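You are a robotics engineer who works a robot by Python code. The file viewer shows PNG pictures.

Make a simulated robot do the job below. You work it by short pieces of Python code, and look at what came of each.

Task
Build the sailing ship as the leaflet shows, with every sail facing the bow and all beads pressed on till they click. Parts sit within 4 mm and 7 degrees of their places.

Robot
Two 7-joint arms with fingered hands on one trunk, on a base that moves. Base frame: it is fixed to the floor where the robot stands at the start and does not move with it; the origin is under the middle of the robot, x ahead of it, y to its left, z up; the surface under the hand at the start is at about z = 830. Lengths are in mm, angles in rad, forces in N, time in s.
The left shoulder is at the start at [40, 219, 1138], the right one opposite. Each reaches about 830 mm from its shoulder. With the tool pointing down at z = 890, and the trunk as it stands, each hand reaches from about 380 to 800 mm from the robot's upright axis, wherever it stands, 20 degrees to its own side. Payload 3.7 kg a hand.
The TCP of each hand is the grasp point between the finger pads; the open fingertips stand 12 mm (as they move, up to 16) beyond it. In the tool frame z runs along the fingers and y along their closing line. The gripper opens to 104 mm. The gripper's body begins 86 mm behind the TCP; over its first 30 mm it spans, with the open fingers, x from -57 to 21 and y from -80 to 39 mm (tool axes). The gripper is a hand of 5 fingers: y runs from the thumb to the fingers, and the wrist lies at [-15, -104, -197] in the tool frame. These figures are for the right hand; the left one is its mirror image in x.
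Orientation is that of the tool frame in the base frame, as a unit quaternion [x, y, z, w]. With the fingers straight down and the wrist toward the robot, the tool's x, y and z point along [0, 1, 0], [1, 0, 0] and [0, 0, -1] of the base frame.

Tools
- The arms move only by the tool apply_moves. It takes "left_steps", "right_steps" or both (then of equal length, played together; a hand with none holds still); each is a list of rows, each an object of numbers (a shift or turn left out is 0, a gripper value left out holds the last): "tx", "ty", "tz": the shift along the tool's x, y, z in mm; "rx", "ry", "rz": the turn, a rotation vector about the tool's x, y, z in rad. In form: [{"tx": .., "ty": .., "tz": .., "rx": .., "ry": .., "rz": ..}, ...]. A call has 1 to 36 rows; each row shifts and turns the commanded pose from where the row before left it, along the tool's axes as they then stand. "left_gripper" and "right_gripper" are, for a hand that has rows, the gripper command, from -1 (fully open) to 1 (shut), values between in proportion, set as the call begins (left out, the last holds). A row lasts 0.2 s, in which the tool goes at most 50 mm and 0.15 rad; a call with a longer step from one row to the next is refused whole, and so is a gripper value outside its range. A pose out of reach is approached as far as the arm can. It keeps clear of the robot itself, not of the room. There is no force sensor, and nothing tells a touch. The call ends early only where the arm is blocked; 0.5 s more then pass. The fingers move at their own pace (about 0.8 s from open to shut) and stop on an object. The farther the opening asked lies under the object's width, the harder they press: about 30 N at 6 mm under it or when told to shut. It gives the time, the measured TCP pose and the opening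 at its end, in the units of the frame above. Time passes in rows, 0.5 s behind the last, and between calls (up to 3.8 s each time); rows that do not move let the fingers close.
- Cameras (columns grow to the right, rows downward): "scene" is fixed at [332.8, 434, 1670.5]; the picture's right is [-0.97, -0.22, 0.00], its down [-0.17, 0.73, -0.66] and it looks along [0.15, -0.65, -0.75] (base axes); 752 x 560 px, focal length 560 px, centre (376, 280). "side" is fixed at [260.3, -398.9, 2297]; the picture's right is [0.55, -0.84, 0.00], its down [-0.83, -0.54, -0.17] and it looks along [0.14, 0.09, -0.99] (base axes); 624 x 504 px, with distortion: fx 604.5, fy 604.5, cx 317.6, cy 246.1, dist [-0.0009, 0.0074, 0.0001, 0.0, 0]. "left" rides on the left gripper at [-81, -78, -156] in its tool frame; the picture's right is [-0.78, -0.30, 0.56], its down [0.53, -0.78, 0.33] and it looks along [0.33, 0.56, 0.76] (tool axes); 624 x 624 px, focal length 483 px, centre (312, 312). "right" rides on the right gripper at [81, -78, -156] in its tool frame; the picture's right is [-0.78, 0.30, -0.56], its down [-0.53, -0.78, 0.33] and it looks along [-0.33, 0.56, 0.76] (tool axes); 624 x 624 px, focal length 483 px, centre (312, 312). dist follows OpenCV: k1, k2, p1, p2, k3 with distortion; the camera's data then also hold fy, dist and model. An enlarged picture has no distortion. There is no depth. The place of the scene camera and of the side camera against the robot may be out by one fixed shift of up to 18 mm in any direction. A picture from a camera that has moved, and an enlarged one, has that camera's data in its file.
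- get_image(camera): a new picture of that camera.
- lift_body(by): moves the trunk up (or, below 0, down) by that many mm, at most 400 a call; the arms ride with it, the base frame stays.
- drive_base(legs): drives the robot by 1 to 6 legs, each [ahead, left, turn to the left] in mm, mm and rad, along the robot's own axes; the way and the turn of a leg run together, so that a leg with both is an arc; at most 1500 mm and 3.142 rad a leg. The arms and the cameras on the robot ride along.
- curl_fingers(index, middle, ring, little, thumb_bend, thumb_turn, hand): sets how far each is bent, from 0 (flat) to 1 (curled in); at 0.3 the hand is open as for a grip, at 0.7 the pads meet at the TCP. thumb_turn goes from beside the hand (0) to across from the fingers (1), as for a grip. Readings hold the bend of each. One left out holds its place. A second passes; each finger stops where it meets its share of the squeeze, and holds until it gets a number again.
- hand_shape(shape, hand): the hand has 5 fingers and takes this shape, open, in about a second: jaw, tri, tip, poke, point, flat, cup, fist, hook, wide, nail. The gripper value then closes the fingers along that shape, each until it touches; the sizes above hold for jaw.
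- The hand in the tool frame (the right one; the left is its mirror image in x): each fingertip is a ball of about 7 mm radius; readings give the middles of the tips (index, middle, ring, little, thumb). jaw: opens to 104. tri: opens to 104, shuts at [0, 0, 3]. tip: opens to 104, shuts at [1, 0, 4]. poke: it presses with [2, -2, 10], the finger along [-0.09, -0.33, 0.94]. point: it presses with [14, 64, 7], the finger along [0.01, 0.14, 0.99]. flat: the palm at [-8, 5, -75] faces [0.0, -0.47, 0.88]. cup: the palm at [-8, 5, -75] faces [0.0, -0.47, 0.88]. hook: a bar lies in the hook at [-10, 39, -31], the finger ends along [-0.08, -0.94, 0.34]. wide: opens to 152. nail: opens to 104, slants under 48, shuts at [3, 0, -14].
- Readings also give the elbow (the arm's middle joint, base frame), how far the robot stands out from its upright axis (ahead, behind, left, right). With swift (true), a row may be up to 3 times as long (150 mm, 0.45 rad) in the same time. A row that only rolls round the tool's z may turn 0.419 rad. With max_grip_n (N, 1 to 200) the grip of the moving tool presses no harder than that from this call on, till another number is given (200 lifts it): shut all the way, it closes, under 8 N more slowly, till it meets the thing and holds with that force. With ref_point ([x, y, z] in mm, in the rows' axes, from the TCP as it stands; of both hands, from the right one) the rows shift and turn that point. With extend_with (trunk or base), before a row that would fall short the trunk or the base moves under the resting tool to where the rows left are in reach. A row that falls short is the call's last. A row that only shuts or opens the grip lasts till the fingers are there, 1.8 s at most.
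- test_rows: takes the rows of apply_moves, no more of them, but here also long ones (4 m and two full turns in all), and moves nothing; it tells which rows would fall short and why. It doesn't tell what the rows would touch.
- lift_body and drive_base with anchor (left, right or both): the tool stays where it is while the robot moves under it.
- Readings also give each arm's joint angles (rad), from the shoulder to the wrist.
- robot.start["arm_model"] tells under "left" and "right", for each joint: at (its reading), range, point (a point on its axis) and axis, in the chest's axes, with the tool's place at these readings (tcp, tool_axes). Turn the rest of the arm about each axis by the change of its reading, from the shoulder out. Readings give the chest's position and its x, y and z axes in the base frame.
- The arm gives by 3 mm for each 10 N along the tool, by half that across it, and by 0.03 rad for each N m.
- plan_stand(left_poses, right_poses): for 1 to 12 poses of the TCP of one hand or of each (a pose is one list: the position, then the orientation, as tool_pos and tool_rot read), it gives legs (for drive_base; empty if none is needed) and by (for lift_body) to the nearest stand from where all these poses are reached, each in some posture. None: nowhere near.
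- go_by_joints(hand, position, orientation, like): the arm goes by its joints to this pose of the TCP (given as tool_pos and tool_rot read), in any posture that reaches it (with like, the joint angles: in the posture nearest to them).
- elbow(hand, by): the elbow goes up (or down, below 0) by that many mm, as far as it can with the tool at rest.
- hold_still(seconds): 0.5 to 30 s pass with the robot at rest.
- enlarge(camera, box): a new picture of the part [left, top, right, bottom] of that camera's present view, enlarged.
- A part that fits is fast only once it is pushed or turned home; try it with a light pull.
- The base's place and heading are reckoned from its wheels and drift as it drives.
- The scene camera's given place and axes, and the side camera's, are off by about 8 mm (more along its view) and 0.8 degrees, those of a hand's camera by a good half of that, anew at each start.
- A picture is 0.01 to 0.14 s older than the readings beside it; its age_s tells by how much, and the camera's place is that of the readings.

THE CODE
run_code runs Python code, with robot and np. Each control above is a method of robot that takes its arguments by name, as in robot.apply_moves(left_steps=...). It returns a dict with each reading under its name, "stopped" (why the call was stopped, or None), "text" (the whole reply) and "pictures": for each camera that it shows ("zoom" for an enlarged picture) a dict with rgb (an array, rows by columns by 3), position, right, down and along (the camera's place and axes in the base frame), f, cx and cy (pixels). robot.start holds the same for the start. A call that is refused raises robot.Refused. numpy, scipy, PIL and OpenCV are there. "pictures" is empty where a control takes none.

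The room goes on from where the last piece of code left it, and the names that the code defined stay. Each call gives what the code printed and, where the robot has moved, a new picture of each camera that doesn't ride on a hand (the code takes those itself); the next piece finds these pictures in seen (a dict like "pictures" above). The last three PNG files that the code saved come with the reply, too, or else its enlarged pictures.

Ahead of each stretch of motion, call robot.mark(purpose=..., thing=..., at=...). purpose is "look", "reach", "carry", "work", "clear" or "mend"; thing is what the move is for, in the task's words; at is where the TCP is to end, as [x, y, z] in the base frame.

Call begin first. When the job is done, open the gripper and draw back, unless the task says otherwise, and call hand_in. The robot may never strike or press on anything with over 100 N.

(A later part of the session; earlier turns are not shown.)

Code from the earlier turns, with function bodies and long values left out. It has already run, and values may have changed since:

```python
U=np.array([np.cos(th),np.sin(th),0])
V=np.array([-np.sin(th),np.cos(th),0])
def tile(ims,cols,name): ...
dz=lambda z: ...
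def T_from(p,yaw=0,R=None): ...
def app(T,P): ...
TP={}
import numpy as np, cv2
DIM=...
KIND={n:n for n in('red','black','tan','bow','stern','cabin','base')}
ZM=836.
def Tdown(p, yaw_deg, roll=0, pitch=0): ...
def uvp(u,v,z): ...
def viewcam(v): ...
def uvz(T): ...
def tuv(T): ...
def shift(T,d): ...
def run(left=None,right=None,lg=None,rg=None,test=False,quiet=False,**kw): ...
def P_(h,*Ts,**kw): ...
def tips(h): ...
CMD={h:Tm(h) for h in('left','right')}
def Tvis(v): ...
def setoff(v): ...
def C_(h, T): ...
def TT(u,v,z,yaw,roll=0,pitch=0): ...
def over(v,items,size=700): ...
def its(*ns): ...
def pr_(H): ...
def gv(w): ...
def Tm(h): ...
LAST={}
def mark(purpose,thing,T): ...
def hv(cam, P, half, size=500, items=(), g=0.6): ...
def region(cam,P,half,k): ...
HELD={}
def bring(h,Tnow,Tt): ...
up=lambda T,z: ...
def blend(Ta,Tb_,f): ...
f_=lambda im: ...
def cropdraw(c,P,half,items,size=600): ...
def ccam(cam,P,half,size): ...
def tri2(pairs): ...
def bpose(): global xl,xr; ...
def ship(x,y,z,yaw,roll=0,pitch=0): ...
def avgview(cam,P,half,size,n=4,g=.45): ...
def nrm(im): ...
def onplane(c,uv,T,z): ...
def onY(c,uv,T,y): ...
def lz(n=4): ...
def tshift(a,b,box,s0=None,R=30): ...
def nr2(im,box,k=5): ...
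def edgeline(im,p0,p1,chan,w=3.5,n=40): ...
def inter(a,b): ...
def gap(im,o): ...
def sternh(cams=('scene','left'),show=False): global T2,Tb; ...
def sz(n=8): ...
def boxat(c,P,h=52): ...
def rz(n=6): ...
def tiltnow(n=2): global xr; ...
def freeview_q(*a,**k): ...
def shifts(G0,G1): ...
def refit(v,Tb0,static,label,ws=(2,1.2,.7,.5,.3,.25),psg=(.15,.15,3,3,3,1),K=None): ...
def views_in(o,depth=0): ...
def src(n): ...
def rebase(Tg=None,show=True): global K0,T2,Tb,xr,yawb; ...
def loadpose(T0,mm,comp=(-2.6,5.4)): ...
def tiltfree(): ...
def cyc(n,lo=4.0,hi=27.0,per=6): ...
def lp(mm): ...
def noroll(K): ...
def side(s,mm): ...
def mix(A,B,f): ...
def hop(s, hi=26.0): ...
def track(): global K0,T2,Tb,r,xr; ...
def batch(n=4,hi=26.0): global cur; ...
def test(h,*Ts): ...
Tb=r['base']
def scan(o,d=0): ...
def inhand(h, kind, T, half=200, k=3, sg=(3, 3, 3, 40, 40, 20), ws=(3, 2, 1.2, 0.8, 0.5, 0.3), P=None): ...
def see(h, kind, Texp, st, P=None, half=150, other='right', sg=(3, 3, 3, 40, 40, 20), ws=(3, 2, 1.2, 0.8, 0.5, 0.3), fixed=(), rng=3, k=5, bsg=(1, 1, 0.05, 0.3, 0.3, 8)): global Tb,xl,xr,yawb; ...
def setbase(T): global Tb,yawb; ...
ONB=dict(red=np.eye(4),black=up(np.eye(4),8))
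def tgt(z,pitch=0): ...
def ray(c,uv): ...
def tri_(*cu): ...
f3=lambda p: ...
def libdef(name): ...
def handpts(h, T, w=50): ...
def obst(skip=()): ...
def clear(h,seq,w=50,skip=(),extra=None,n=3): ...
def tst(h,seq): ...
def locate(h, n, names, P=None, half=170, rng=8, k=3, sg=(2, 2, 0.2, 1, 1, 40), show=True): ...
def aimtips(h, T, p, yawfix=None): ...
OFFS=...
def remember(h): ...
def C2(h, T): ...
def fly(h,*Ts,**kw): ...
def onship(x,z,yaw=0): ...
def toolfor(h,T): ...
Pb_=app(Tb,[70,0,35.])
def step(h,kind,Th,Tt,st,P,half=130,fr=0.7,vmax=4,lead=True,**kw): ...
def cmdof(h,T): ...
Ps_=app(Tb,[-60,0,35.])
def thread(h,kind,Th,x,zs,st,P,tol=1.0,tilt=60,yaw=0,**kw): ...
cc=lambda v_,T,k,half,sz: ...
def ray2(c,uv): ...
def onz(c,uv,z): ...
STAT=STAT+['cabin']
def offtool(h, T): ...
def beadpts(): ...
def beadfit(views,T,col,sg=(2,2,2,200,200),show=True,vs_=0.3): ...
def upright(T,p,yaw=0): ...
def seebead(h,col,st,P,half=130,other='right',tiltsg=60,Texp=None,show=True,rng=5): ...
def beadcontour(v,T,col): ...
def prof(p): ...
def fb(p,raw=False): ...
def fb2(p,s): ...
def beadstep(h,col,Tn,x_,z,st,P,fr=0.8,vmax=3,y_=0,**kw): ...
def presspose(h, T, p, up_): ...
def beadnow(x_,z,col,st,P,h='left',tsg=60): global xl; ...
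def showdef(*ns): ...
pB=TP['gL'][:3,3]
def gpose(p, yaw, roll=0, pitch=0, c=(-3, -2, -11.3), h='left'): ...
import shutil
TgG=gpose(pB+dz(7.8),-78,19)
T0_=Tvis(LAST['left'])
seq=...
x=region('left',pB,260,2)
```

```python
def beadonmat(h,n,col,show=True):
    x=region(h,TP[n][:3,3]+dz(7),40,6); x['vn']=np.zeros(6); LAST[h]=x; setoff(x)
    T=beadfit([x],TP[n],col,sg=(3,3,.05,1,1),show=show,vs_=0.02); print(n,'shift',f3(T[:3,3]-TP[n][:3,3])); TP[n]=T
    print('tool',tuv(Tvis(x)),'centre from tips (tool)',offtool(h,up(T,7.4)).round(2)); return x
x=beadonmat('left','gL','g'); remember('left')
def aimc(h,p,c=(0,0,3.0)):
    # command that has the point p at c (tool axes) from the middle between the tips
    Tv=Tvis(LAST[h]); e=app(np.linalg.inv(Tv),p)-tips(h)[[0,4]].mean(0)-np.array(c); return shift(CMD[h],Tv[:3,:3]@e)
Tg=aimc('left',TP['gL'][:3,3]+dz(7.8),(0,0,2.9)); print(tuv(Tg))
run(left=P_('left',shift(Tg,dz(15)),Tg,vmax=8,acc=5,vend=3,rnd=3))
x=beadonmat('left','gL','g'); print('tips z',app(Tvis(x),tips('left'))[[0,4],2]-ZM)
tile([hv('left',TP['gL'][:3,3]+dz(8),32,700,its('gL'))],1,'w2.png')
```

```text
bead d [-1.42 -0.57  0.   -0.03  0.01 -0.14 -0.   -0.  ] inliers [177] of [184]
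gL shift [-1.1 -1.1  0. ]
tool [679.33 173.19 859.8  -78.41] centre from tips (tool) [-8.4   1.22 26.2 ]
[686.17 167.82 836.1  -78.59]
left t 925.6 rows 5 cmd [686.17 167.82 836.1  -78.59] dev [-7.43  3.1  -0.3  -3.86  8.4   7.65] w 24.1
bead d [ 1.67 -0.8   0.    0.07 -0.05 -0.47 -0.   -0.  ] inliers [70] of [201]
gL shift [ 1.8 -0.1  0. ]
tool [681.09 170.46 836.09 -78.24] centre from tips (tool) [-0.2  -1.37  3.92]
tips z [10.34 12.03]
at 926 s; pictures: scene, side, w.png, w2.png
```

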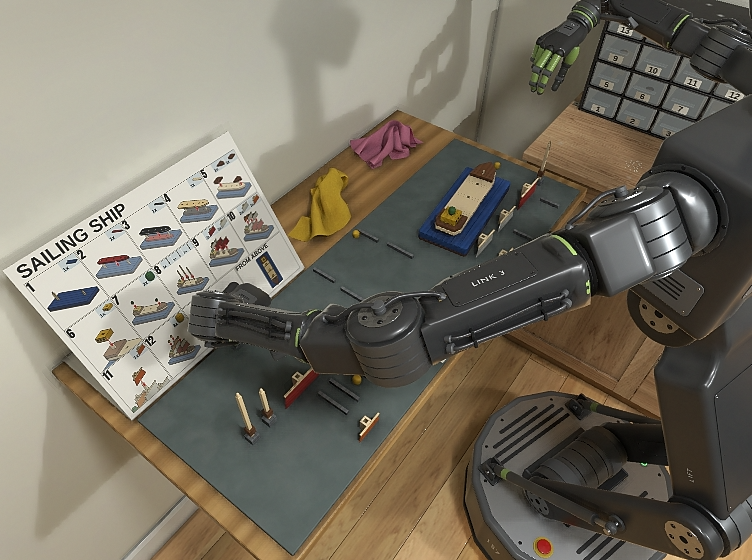

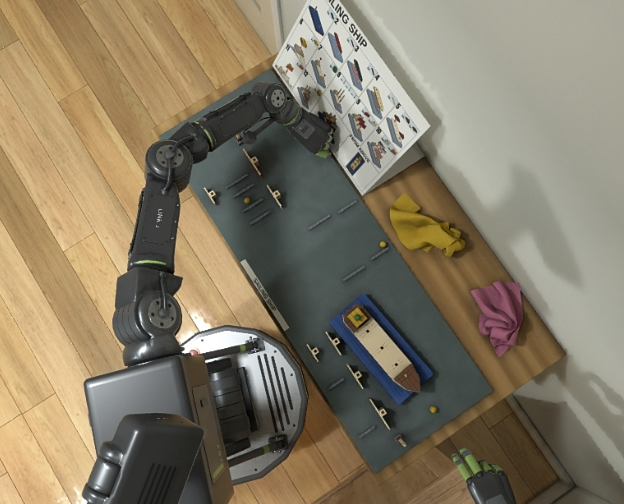

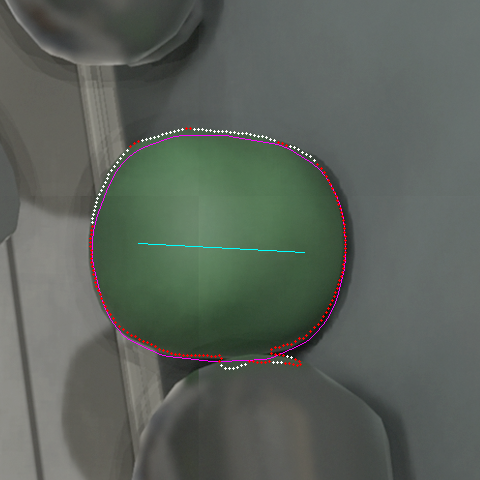

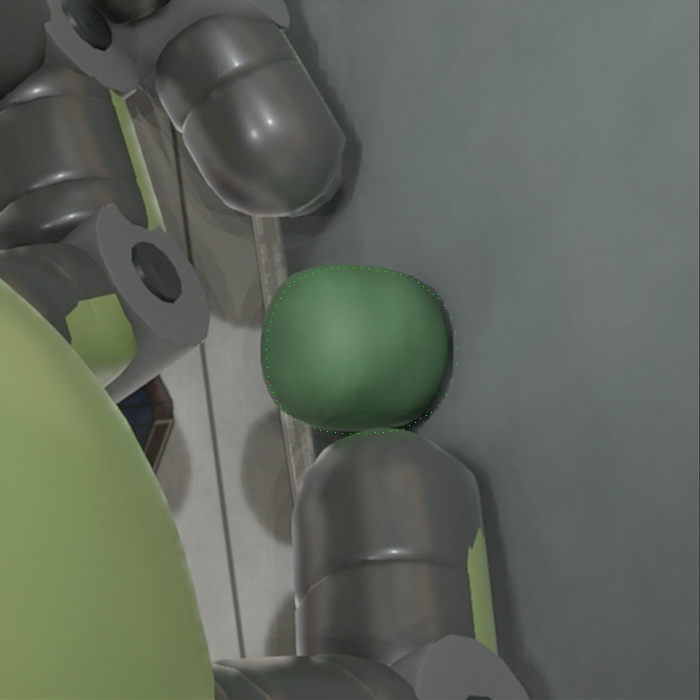

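```python
T0_=Tvis(LAST['left'])
run(left=[CMD['left']]*2,lg=1,max_grip_n=5); print(tips('left')[[0,4]])
mark('carry','green bead',ship(82,0,30,0))
run(left=[shift(CMD['left'],dz(z)+np.array(uvp(-z*0.15,0,0))) for z in(5,12,20,25)]); print(tips('left')[[0,4]])
Tp=TP.pop('gL'); HELD['left']=np.linalg.inv(T0_)@Tp
def beadinhand(h,col,sg=(1.5,1.5,1.5,200,200)):
    Te=Tm(h)@HELD[h]; x=region(h,app(Te,[0,0,7.]),30,6); x['vn']=np.zeros(6); LAST[h]=x; setoff(x)
    Tn=beadfit([x],Tvis(x)@HELD[h],col,sg=sg,vs_=0.02); HELD[h]=np.linalg.inv(Tvis(x))@Tn
    print('axis uv',(Tn[:3,2]@U*1000).round(),(Tn[:3,2]@V*1000).round(),'centre from tips',offtool(h,up(Tn,7.4)).round(2)); return Tn
Tn=beadinhand('left','g')
tile([hv('left',Tn[:3,3]+dz(8),32,700)],1,'w2.png')
```

```text
left t 927.1 rows 2 cmd [686.17 167.82 836.1  -78.59] dev [-7.48  2.97 -0.4  -3.86  8.4   7.65] w 9.5
[[ -4.   11.3 -13.6]
 [ -3.  -14.6 -15.4]]
left t 928.3 rows 4 cmd [682.42 167.82 861.1  -78.59] dev [-7.33  1.73  0.1  -3.86  8.4   7.65] w 8.4
[[ -2.8  11.2 -12.7]
 [ -3.  -14.6 -15.4]]
bead d [  -0.51   -1.62    2.   -156.09   52.1    -0.14   -0.     -0.  ] inliers [82] of [186]
axis uv -14.0 161.0 centre from tips [0.64 1.66 2.08]
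at 928 s; pictures: scene, side, w.png, w2.png
```

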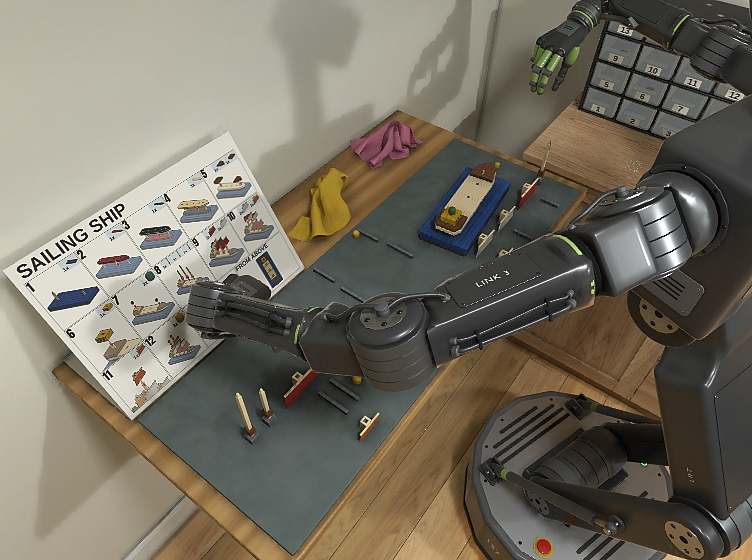

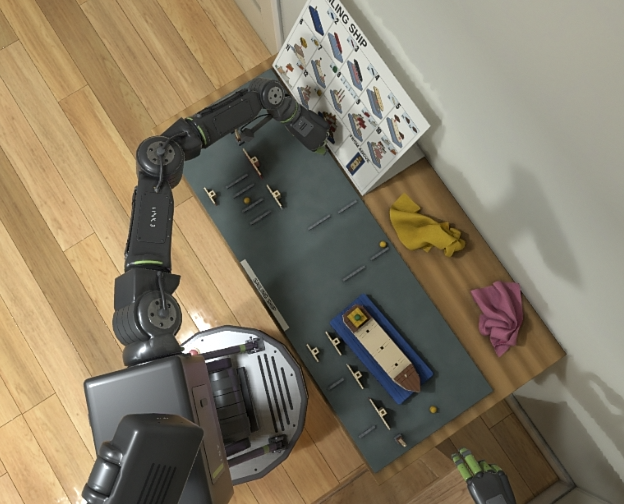

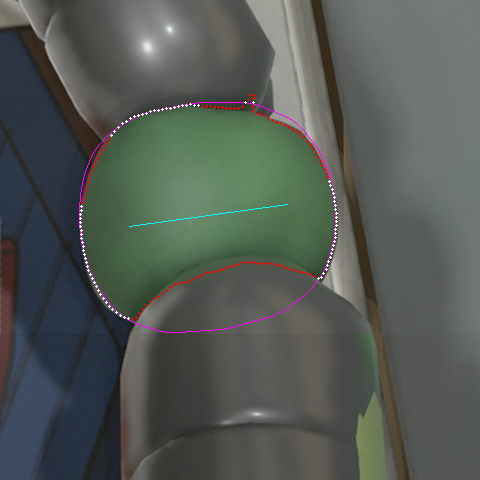

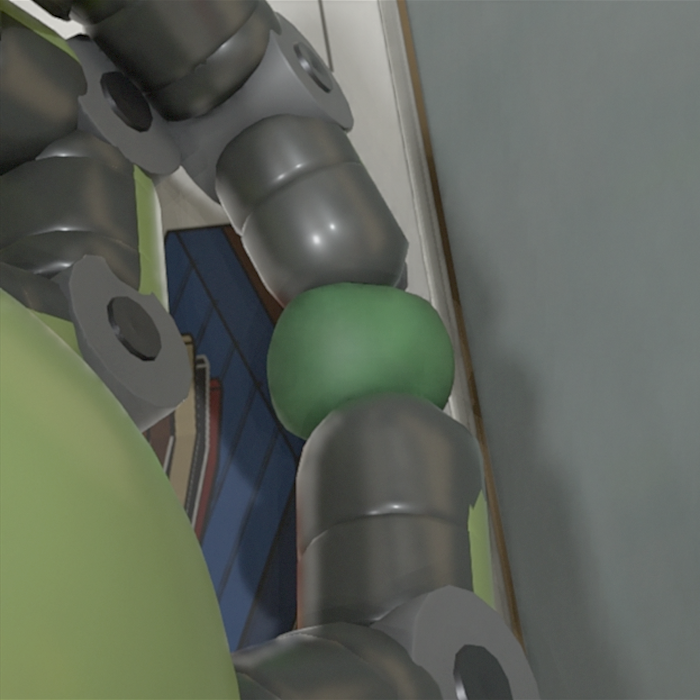

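```python
def onray(h,Tn,c,zc=7.4):
    # slide the held part along the camera's ray till its point (0,0,zc) is nearest to c (tool axes, from between the tips)
    Tv=Tvis(LAST[h]); o=np.array(viewcam(LAST[h])['position']); p=app(Tn,[0,0,zc]); q=app(Tv,tips(h)[[0,4]].mean(0)+np.array(c)); d=(p-o)/np.linalg.norm(p-o)
    Tn=shift(Tn,d*((q-p)@d)); HELD[h]=np.linalg.inv(Tv)@Tn; return Tn
Tn=onray('left',Tn,(0,0,3)); print(offtool('left',up(Tn,7.4)))
def gaphands(Tl,Tr,wl=20,wr=60):
    A,ra=handpts('left',Tl,wl); B,rb=handpts('right',Tr,wr); D=np.linalg.norm(A[:,None]-B[None],axis=2)-ra[:,None]-rb[None]; return round(float(D.min()),1)
for dy in(30,40,50):
    Tt=upright(Tn,app(Tb,[82,0,46.]),dy); Tw=toolfor('left',Tt); print(dy,tuv(Tw),f3(Tw[:3,2]*100),'cam',f3(app(Tw,[-81,-78,-156])),'gap',gaphands(Tw,Tm('right')))
    seq=fly('left',TT(645,110,945,-72,18),TT(615,-110,965,-55,17),shift(Tw,dz(55)+np.array(uvp(35,100,0))),shift(Tw,dz(20)),Tw,vend=5,rnd=22,acc=10)
    tst('left',seq); clear('left',seq,w=15)
print(f3(np.array(viewcam(LAST['right'])['position'])))
```

```text
[0.52 1.53 1.86]
30 [ 534.57 -417.89  904.12  -48.22] [ 15.3  34.  -92.8] cam [ 399.7 -460.9 1034.2] gap 111.9
22 every row is in reach
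left 
clear [((0.3, 21, 0), 'postB'), ((1.7, 21, 0), 'bow'), ((9.7, 21, 0), 'tan')]
40 [ 533.57 -417.32  904.12  -38.22] [  9.2  36.1 -92.8] cam [ 408.2 -483.1 1034.2] gap 102.4
22 every row is in reach
left 
clear [((0.8, 21, 0), 'postB'), ((1.8, 21, 0), 'bow'), ((9.8, 21, 0), 'tan')]
50 [ 532.49 -416.94  904.12  -28.22] [  2.8  37.1 -92.8] cam [ 420.4 -503.5 1034.2] gap 79.6
22 every row is in reach
left 
clear [((1.4, 21, 0), 'postB'), ((1.8, 21, 0), 'bow'), ((9.8, 21, 0), 'tan')]
[ 405.9 -738.1 1136. ]
at 928 s; pictures: scene, side
```

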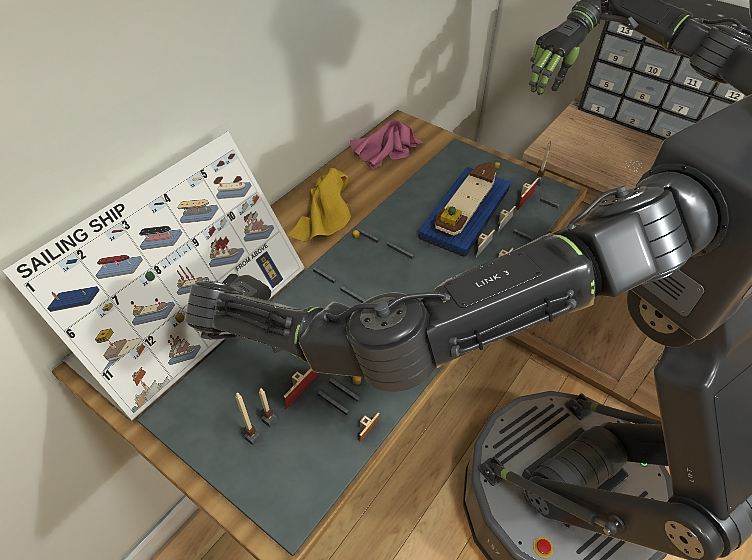

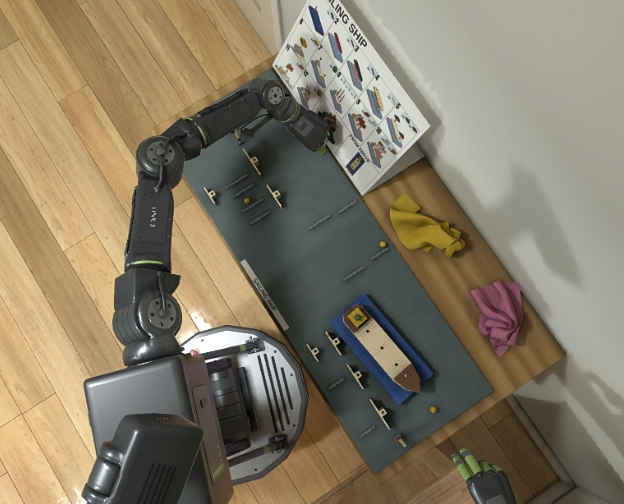

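```python
Tt=upright(Tn,app(Tb,[82,0,46.]),45); Tw=toolfor('left',Tt)
seq=fly('left',TT(645,110,945,-72,18),TT(615,-110,965,-55,17),shift(Tw,dz(55)+np.array(uvp(35,100,0))),shift(Tw,dz(20)),Tw,vend=5,rnd=22,acc=10)
mark('carry','green bead',shift(Tw,dz(-11)))
run(left=seq); print(tips('left')[[0,4]])
Tn,vs=seebead('left','g',STAT,Pb_,tiltsg=120); remember('left')
tile([hv('left',Tn[:3,3],36,600,its('base','bow')),hv('right',Tn[:3,3],36,600,its('base','bow'))],2,'w2.png')
```

```text
left t 933.9 rows 22 cmd [ 532.5  -416.84  903.87  -33.56] dev [-1.9   1.57 -1.57 -1.14  2.79  2.74] w 9.7
[[ -3.   11.3 -14.7]
 [ -3.  -14.6 -15.4]]
bead d [  0.24   0.04   0.58 191.67  19.8   -0.07  -0.1    0.06  -0.06   0.14] inliers [121, 58] of [184, 185]
base moved [0.09 0.07 0.1 ] bead on base [79.92 -2.45 46.18] axis [ 72.31 174.39] t 933.9
at 934 s; pictures: scene, side, w.png, w2.png
```

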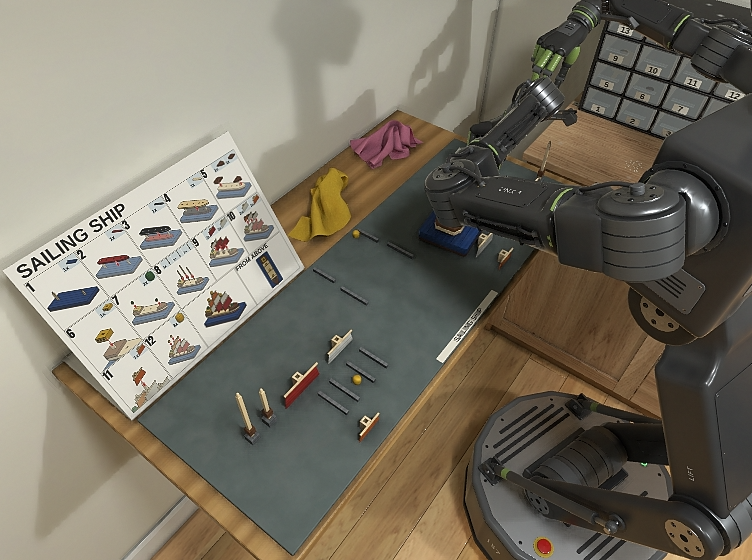

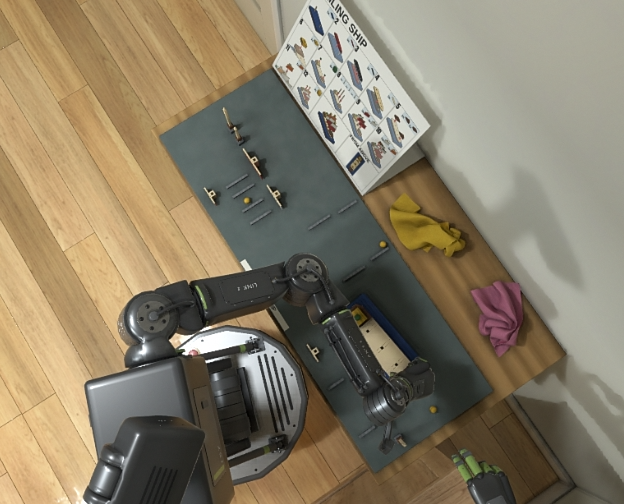

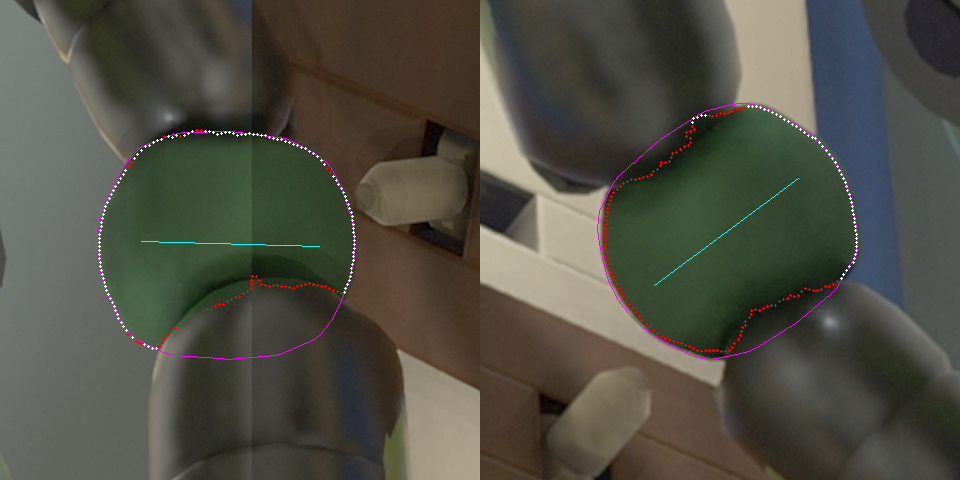

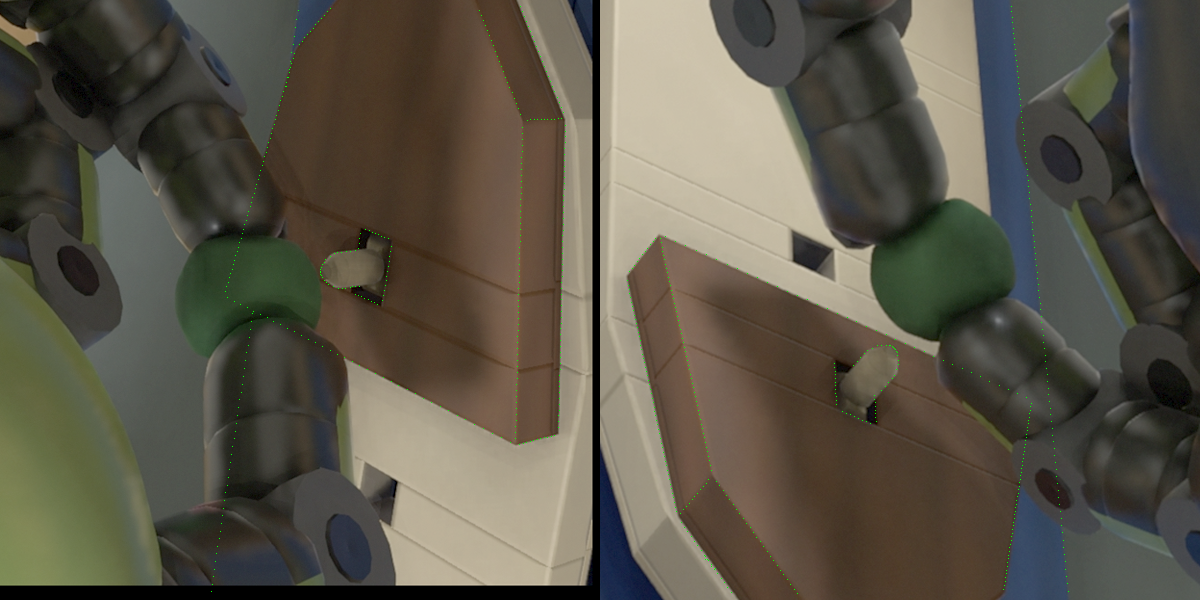

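```python
Tn,vs=beadstep('left','g',Tn,82,39.6,STAT,Pb_,fr=0.9); print(tips('left')[[0,4]])
```

```text
left t 935.5 rows 7 cmd [ 535.71 -418.77  897.81  -33.33] dev [-3.09  2.1   0.79  2.64 10.48  5.78] w 9.7
bead d [ 0.02 -0.05  0.12 29.33  6.5  -0.03  0.02  0.04  0.06  0.1 ] inliers [132, 81] of [182, 193]
base moved [-0.04  0.36  0.9 ] bead on base [80.81 -0.98 40.93] axis [20.08 55.69] t 935.5
[[ -3.   11.3 -14.7]
 [ -3.  -14.6 -15.4]]
at 936 s; pictures: scene, side, w.png
```

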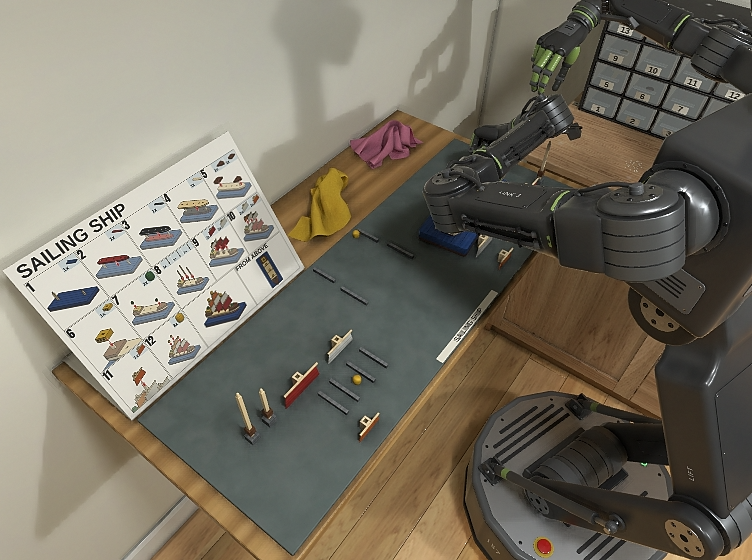

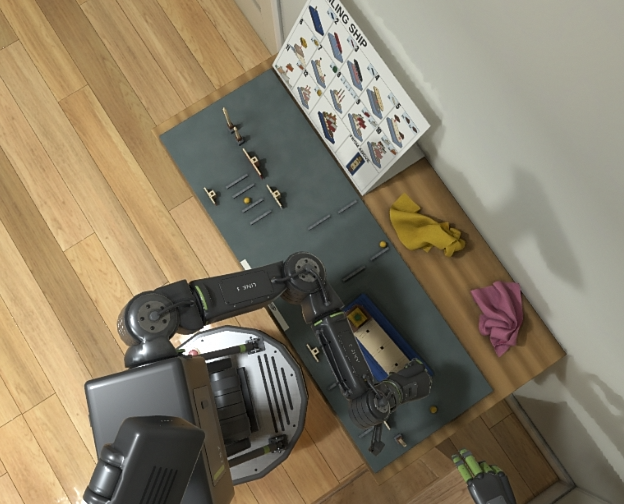

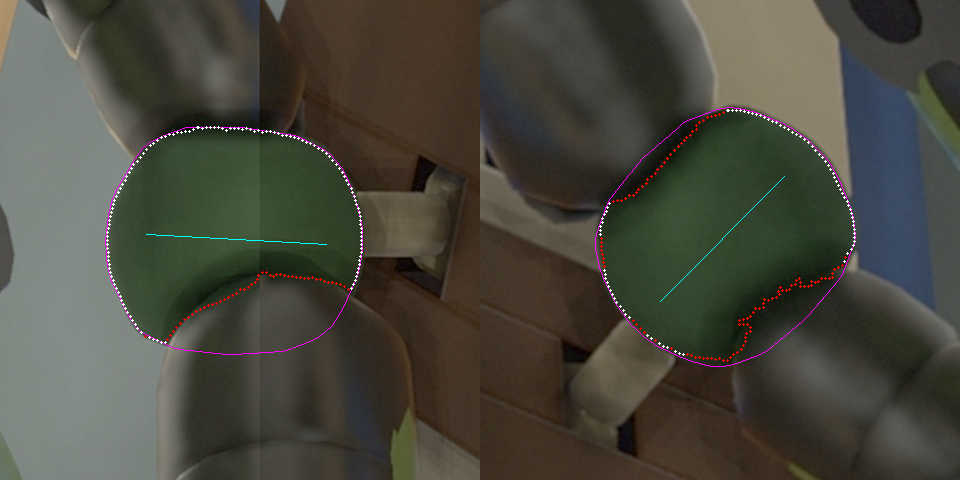

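```python
mark('work','green bead',shift(CMD['left'],dz(-8)))
Tt=blend(Tn,upright(Tn,Tn[:3,3]),0.7); Tt[:3,3]=app(Tb,[82,0,33.0]); Tc=bring('left',Tn,Tt)
run(left=P_('left',shift(Tc,dz(6.6)),Tc,vmax=2.2,acc=2,vend=2.2,rnd=0.6,wmax=.03))
Tn,vs=seebead('left','g',STAT,Pb_,rng=2); print(tips('left')[[0,4]])
```

```text
left t 937.5 rows 6 cmd [ 537.   -419.88  890.08  -33.35] dev [-3.96  1.75  1.12 -4.43  7.36  5.91] w 9.6
bead d [ -0.16   0.12   0.16  -6.88 -13.45  -0.06  -0.05   0.06   0.01   0.15] inliers [130, 82] of [183, 181]
base moved [ 0.01 -0.25 -0.43] bead on base [81.96  0.28 33.34] axis [10.58  1.21] t 937.5
[[ -3.   11.3 -14.7]
 [ -3.  -14.6 -15.4]]
at 938 s; pictures: scene, side, w.png
```

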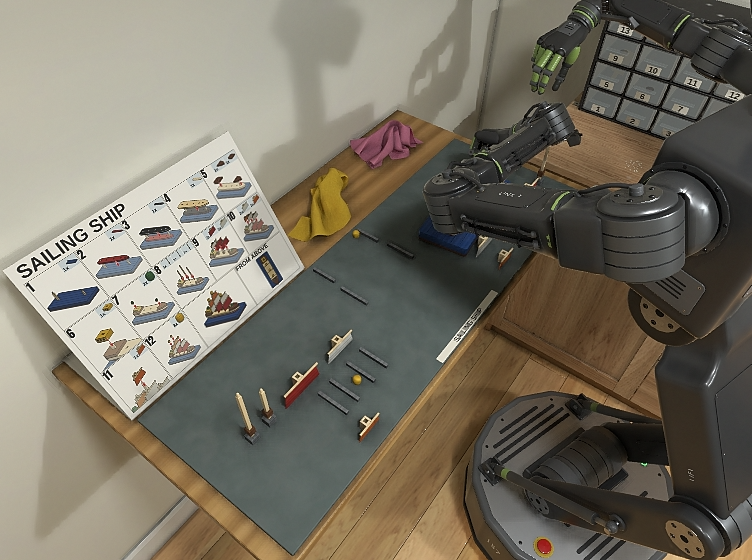

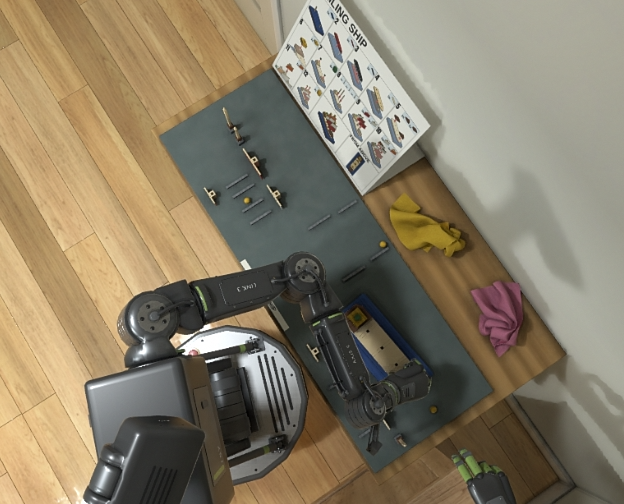

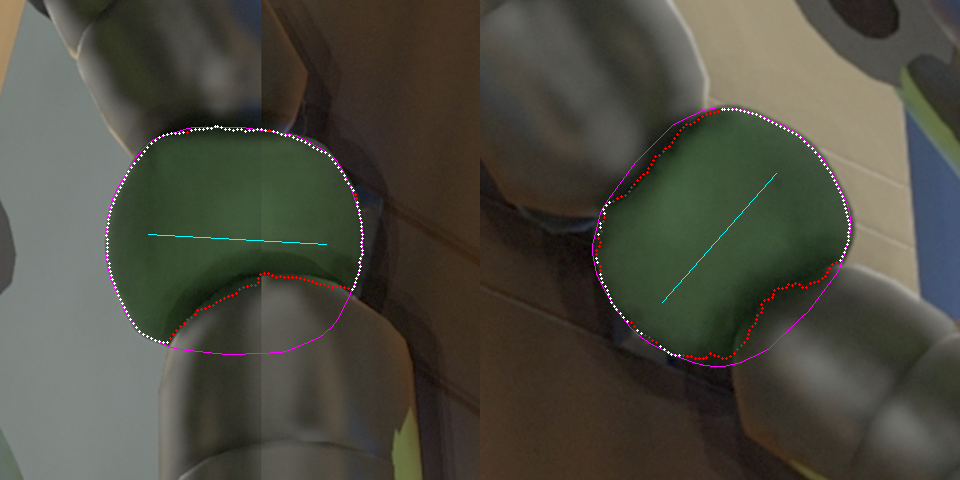

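```python
HELD.pop('left',None); Tv=Tvis(LAST['left'])
run(left=[CMD['left']],lg=gv(22)); print(tips('left')[[0,4]])
ptop=app(Tb,[82,0,33.4+14.2]); Tq=presspose('left',Tv,ptop,5)
mark('work','green bead',shift(Tq,dz(-7)))
seq=P_('left',mix(shift(CMD['left'],dz(15)),C_('left',Tq),0.15),C_('left',Tq),vmax=9,wmax=.1,acc=6,vend=4,rnd=2); tst('left',seq)
run(left=seq)
Tn=beadnow(82,33.2,'g',STAT,Pb_)
```

```text
left t 938.8 rows 1 cmd [ 537.   -419.88  890.08  -33.35] dev [-2.01  1.29 -0.28 -4.43  7.36  5.91] w 27.5
[[ -3.1  18.6 -14.3]
 [ -2.2 -23.6 -15.4]]
7 every row is in reach
left 
left t 940.6 rows 7 cmd [ 535.9  -423.86  907.42  -33.34] dev [-4.31  2.05 -0.62  3.24  7.73  1.42] w 24.2
bead d [-0.02  0.42 -0.05 18.99 49.16  0.07  0.01  0.01] inliers [159] of [171]
base moved [ 0.11 -0.09 -1.42] bead on base [81.52  0.76 33.15] axis [ 49.17 -18.86] t 940.6
bead d [ 0.17  0.38  0.41 -8.44 22.9   0.05 -0.12 -0.07 -0.02  0.18] inliers [145, 150] of [174, 172]
bead [82.01  0.32 33.61] [22.89  8.44] tips [[94.4, 16.9, 60.1], [69.6, -11.3, 60.4]]
at 941 s; pictures: scene, side, w.png
```

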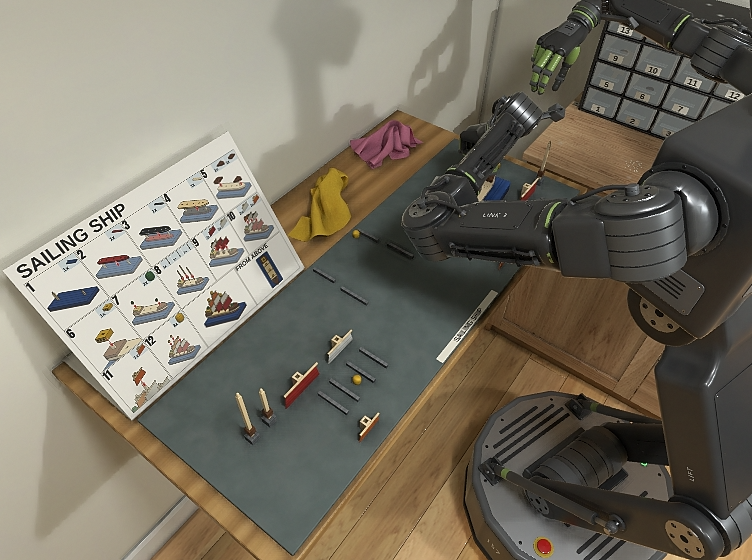

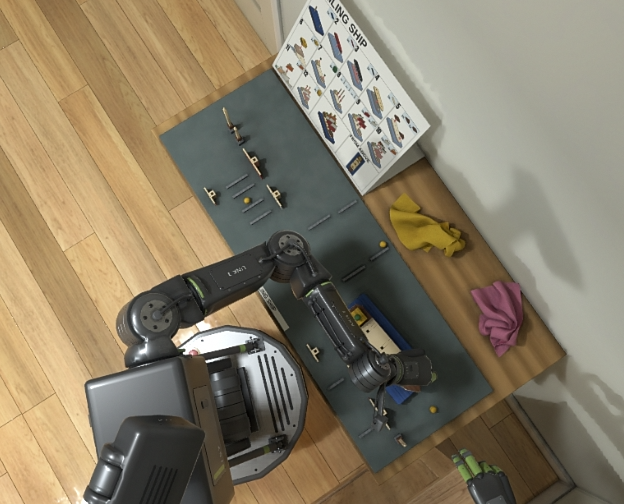

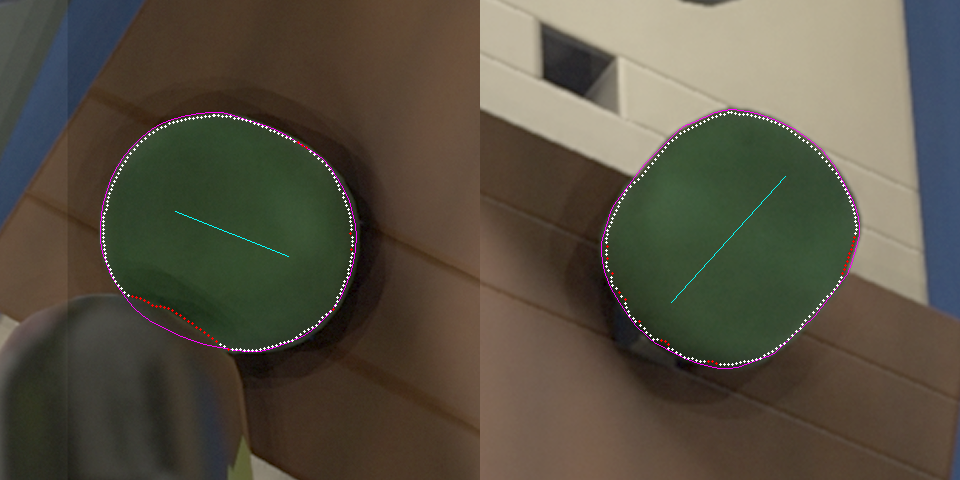

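```python
def load2(h,T0,mm):
    s=1 if h=='left' else -1; d=-(T0[:3,1]*4.2+T0[:3,0]*1.5*s)*mm/25; d[2]=-mm; return shift(T0,d)
run(left=[CMD['left']],lg=1,max_grip_n=20); print(tips('left')[[0,4]])
Tg=aimtips('left',Tb,[82,0.2,33.6+14.8+8.8]); print(Tg[:3,3]-CMD['left'][:3,3])
Tp1=load2('left',Tg,11.0)
run(left=P_('left',shift(Tg,dz(1.5)),Tg,Tp1,vmax=3.5,acc=3,vend=1.5,rnd=1)+[Tp1]); print(tips('left')[[0,4]])
Tn=beadnow(82,32.6,'g',STAT,Pb_)
```

```text
left t 942.3 rows 1 cmd [ 535.9  -423.86  907.42  -33.34] dev [-4.03  2.17 -0.62  3.24  7.73  1.42] w 0.0
[[ -3.9   5.3 -13.6]
 [ -1.8  -8.2 -15. ]]
[-1.56 -0.13 -2.96]
left t 943.8 rows 7 cmd [ 532.61 -424.14  893.46  -33.34] dev [-0.76  2.22  8.44 -3.13 -0.24  1.38] w 0.0
[[ -5.1   2.8 -15.1]
 [ -2.4  -6.4 -16.3]]
bead d [  0.2    0.04  -0.3  -20.83 -13.45   0.02  -0.     0.01] inliers [91] of [161]
base moved [ 0.02  0.01 -0.12] bead on base [82.27 -0.1  32.29] axis [-13.45  20.88] t 943.8
bead d [ 0.1   0.09 -0.26 -4.14 19.34 -0.   -0.08 -0.04 -0.05  0.05] inliers [80, 88] of [147, 161]
bead [81.96  0.07 32.34] [19.34  4.14] tips [[86.4, 1.7, 55.2], [78.5, -3.6, 56.3]]
at 944 s; pictures: scene, side, w.png
```

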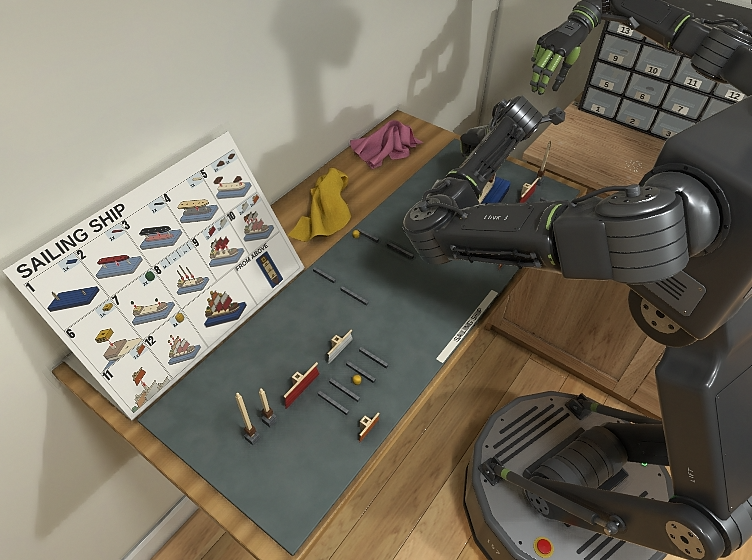

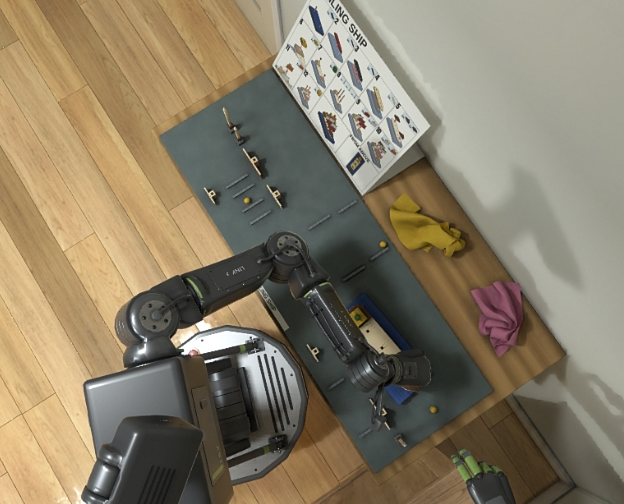

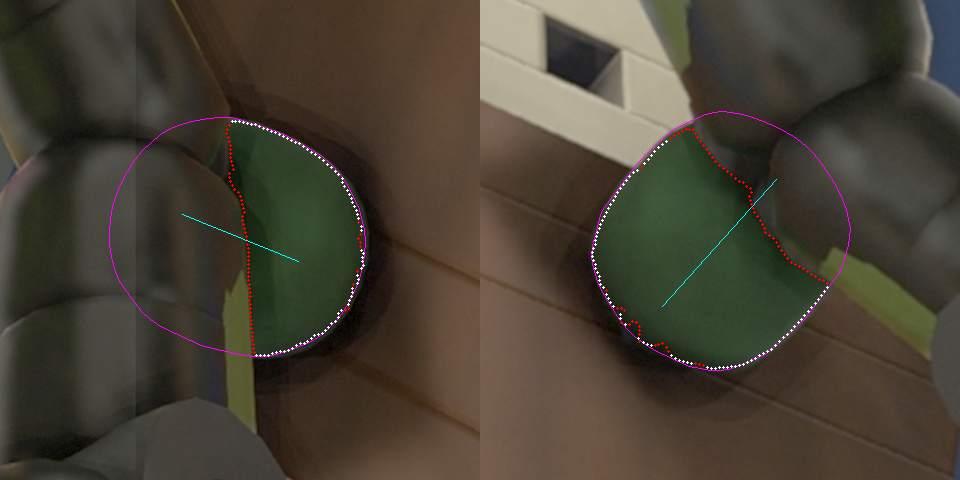

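```python
run(left=P_('left',shift(Tg,dz(2)),vmax=7,acc=5))
run(left=[CMD['left']],lg=gv(22)); print(tips('left')[[0,4]])
Tn=beadnow(82,32.6,'g',STAT,Pb_)
Tg2=aimtips('left',Tb,[82,0,32.4+10.8])
mark('work','green bead',Tg2)
run(left=P_('left',shift(Tg2,dz(12)),Tg2,vmax=7,acc=5,vend=3,rnd=2))
run(left=[CMD['left']]*2,lg=1,max_grip_n=1.5); print(tips('left')[[0,4]])
run(left=[shift(CMD['left'],dz(z)) for z in(1.5,3.5,5)]); print(tips('left')[[0,4]])
Tn=beadnow(82,33.5,'g',STAT,Pb_)
```

```text
left t 945.5 rows 3 cmd [ 534.52 -424.6   906.46  -33.34] dev [-1.26  1.44 -0.56  4.51  6.2   3.34] w 0.0
left t 946.6 rows 1 cmd [ 534.52 -424.6   906.46  -33.34] dev [-1.35  1.4  -0.66  4.51  6.2   3.34] w 22.3
[[ -3.6  18.6 -13.6]
 [ -2.7 -19.1 -15.3]]
bead d [ 0.06  0.08 -0.39 15.66 40.34  0.06 -0.    0.01] inliers [154] of [173]
base moved [-0.01 -0.01  0.1 ] bead on base [81.78  0.19 32.21] axis [ 40.32 -15.61] t 946.6
bead d [ 0.05  0.07 -0.25 -5.52 23.96  0.04 -0.08 -0.04 -0.08  0.11] inliers [128, 146] of [174, 172]
bead [81.88  0.03 32.35] [23.96  5.52] tips [[96.0, 15.5, 59.0], [71.2, -12.9, 60.8]]
left t 947.7 rows 4 cmd [ 533.01 -423.17  889.77  -33.34] dev [-3.49  1.87  0.03  5.8   4.67  3.35] w 22.6
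left t 949.2 rows 2 cmd [ 533.01 -423.17  889.77  -33.34] dev [-2.41  1.14 -0.47  5.8   4.67  3.35] w 11.3
[[ -3.3  12.1 -13. ]
 [ -3.  -16.2 -15.2]]
left t 950.3 rows 3 cmd [ 533.01 -423.17  894.77  -33.34] dev [-2.7   0.8   1.53  5.8   4.67  3.35] w 10.6
[[ -2.4  11.  -12.7]
 [ -2.4 -14.5 -16.3]]
bead d [  0.4   -0.22  -0.95  48.23 -18.49   0.05  -0.03   0.03] inliers [121] of [217]
base moved [ 0.01 -0.01  0.12] bead on base [82.52  0.12 32.55] axis [-18.49 -48.14] t 950.3
bead d [ 0.09  0.01 -1.06 15.13 -3.35  0.03 -0.1  -0.04 -0.12  0.11] inliers [100, 123] of [186, 216]
bead [82.12  0.12 32.44] [ -3.35 -15.13] tips [[89.1, 9.0, 46.8], [72.8, -10.6, 50.5]]
at 950 s; pictures: scene, side, w.png
```

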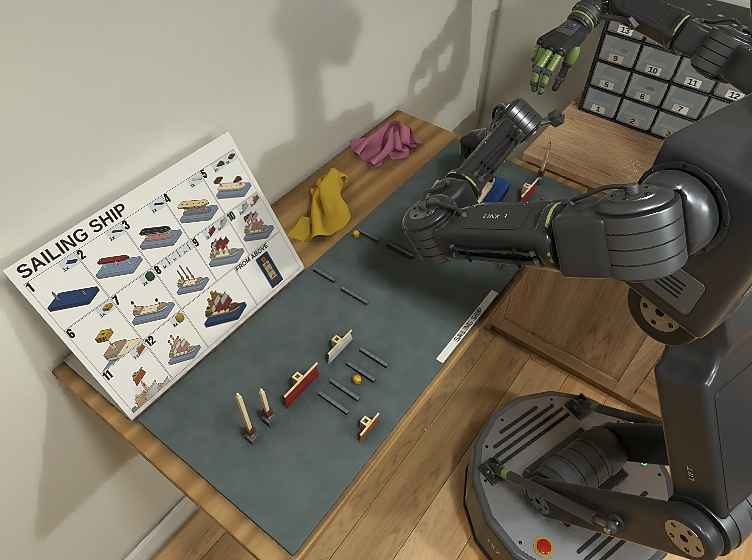

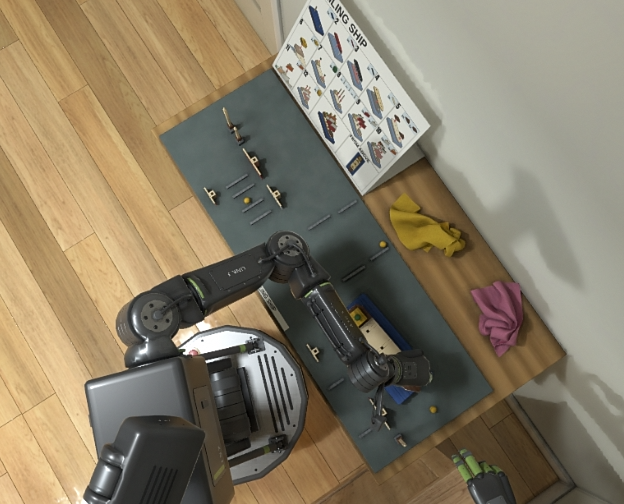

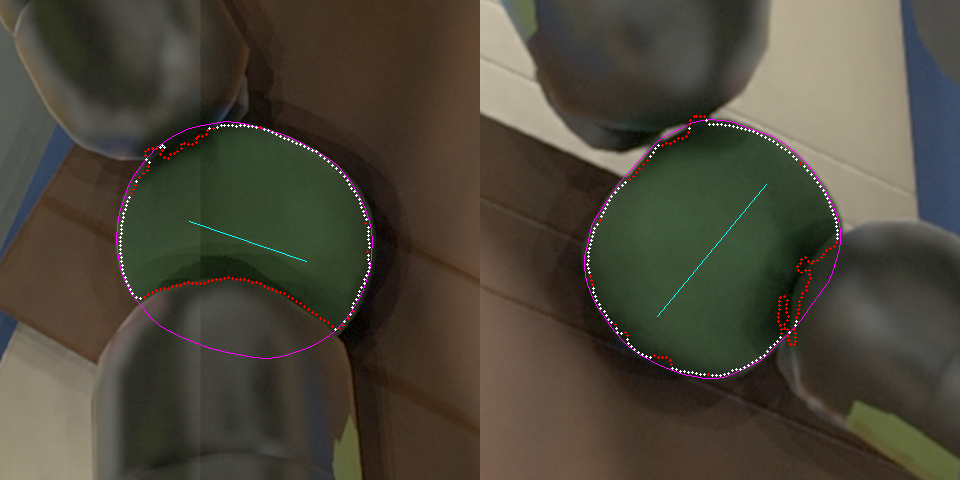

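```python
ONB['gL']=T_from([82,0,32.4],0); setbase(Tb)
for n in('mA','mB','mF'): print(n,f3(TP[n][:3,2]*1000),uvz(TP[n]))
def mastgrip(h,n,yaw,zg=None,pitch=0,roll=0):
    T=TP[n]; zg=DIM['ml'+KIND[n][4]]-7 if zg is None else zg
    return gpose(app(T,[0,0,zg]),uvz(T)[3]+yaw,roll,pitch,c=(-3,-1.6,-14.5),h=h)
for p in(5,-5):
    T=mastgrip('left','mA',0,pitch=p); print(p,app(T,[[-3.5,8.5,-13.6],[-2.5,-11.5,-15.3]])[:,2])
TgM=mastgrip('left','mA',0,pitch=4)
T0_=Tvis(LAST['left'])
seq=fly('left',shift(T0_,dz(45)),TT(590,-250,975,-25),TT(610,-100,995,-15),TT(605,70,1015,-8),TT(550,235,1015,0),shift(TgM,dz(55)+np.array(uvp(0,-8,0))),shift(TgM,dz(28)),rnd=22,acc=10)
tst('left',seq); clear('left',seq[2:],w=26)
```

```text
mA [  -0.2    0.3 1000. ] [519.6  317.99 860.11   0.29]
mB [   0.5   -0.3 1000. ] [519.26 280.06 860.52  -0.12]
mF [   1.6   -1.1 1000. ] [ 438.58 -535.86  860.41   -0.68]
5 [962.26 965.7 ]
-5 [964.02 963.97]
23 every row is in reach
left 
clear [((-0.1, 20, 1), 'mA'), ((27.7, 0, 0), 'gL'), ((35.2, 0, 0), 'postB')]
at 950 s; pictures: scene, side
```

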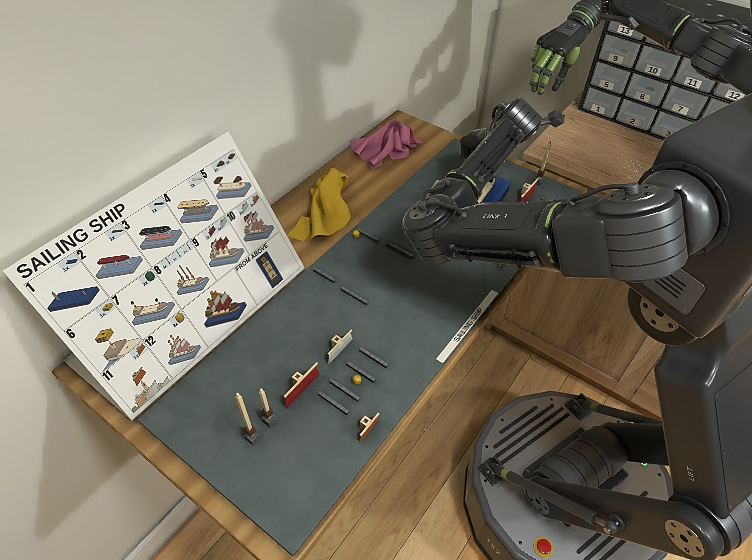

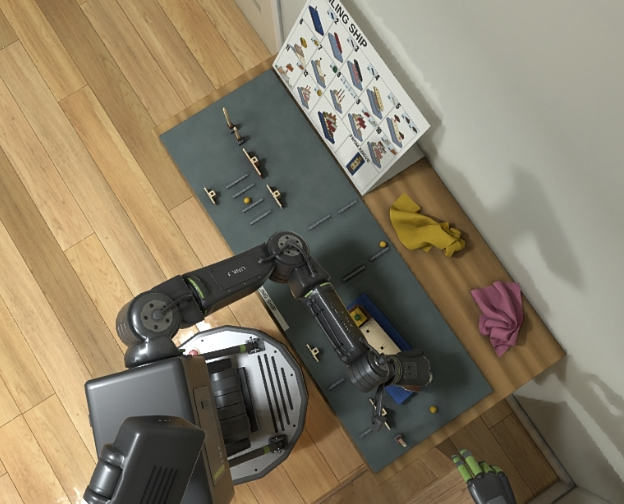

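```python
TgM=mastgrip('left','mA',0,pitch=-4)
mark('clear','green bead',shift(CMD['left'],dz(25)))
run(left=[CMD['left']],lg=gv(24),max_grip_n=20); print(tips('left')[[0,4]])
seq=fly('left',shift(T0_,dz(45)),TT(590,-250,975,-25),TT(610,-100,1000,-15),TT(605,70,1025,-8),TT(548,240,1030,0,0,-3),shift(TgM,dz(66)),shift(TgM,dz(28)),rnd=18,acc=10,vend=6)
tst('left',seq); clear('left',seq[2:],w=26)
mark('reach','main mast',TgM)
run(left=seq); print(tips('left')[[0,4]])
x=locate('left','mA',['mA','kmA','mB','kmB','sRL'],P=app(TP['mA'],[0,0,40.]),half=170,sg=(.5,.5,.2,8,8,30)); remember('left')
```

```text
left t 951.1 rows 1 cmd [ 533.01 -423.17  894.77  -33.34] dev [-2.02  0.99  0.73  5.8   4.67  3.35] w 25.0
[[ -2.   19.8 -14.8]
 [ -3.5 -19.9 -15.1]]
25 every row is in reach
left 
clear [((-3.0, 22, 1), 'mA'), ((27.3, 0, 0), 'gL'), ((34.9, 0, 1), 'postB')]
left t 957.2 rows 25 cmd [528.21 318.82 978.19  -0.18] dev [-6.59  1.54 -1.49  1.43 10.06  4.57] w 25.1
[[ -2.2  20.2 -13.5]
 [ -3.5 -19.9 -15.1]]
  left vn [-1.75 -0.25  1.42 -4.24  2.1   0.83] n 612 mad 0.055
mA shift [-0.07  0.18  0.03 31.33]
tool [522.64 320.79 978.06   0.19] tips in mA [[22.4, -0.2, 132.6], [-17.8, -0.1, 131.8]]
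at 957 s; pictures: scene, side, w.png
```

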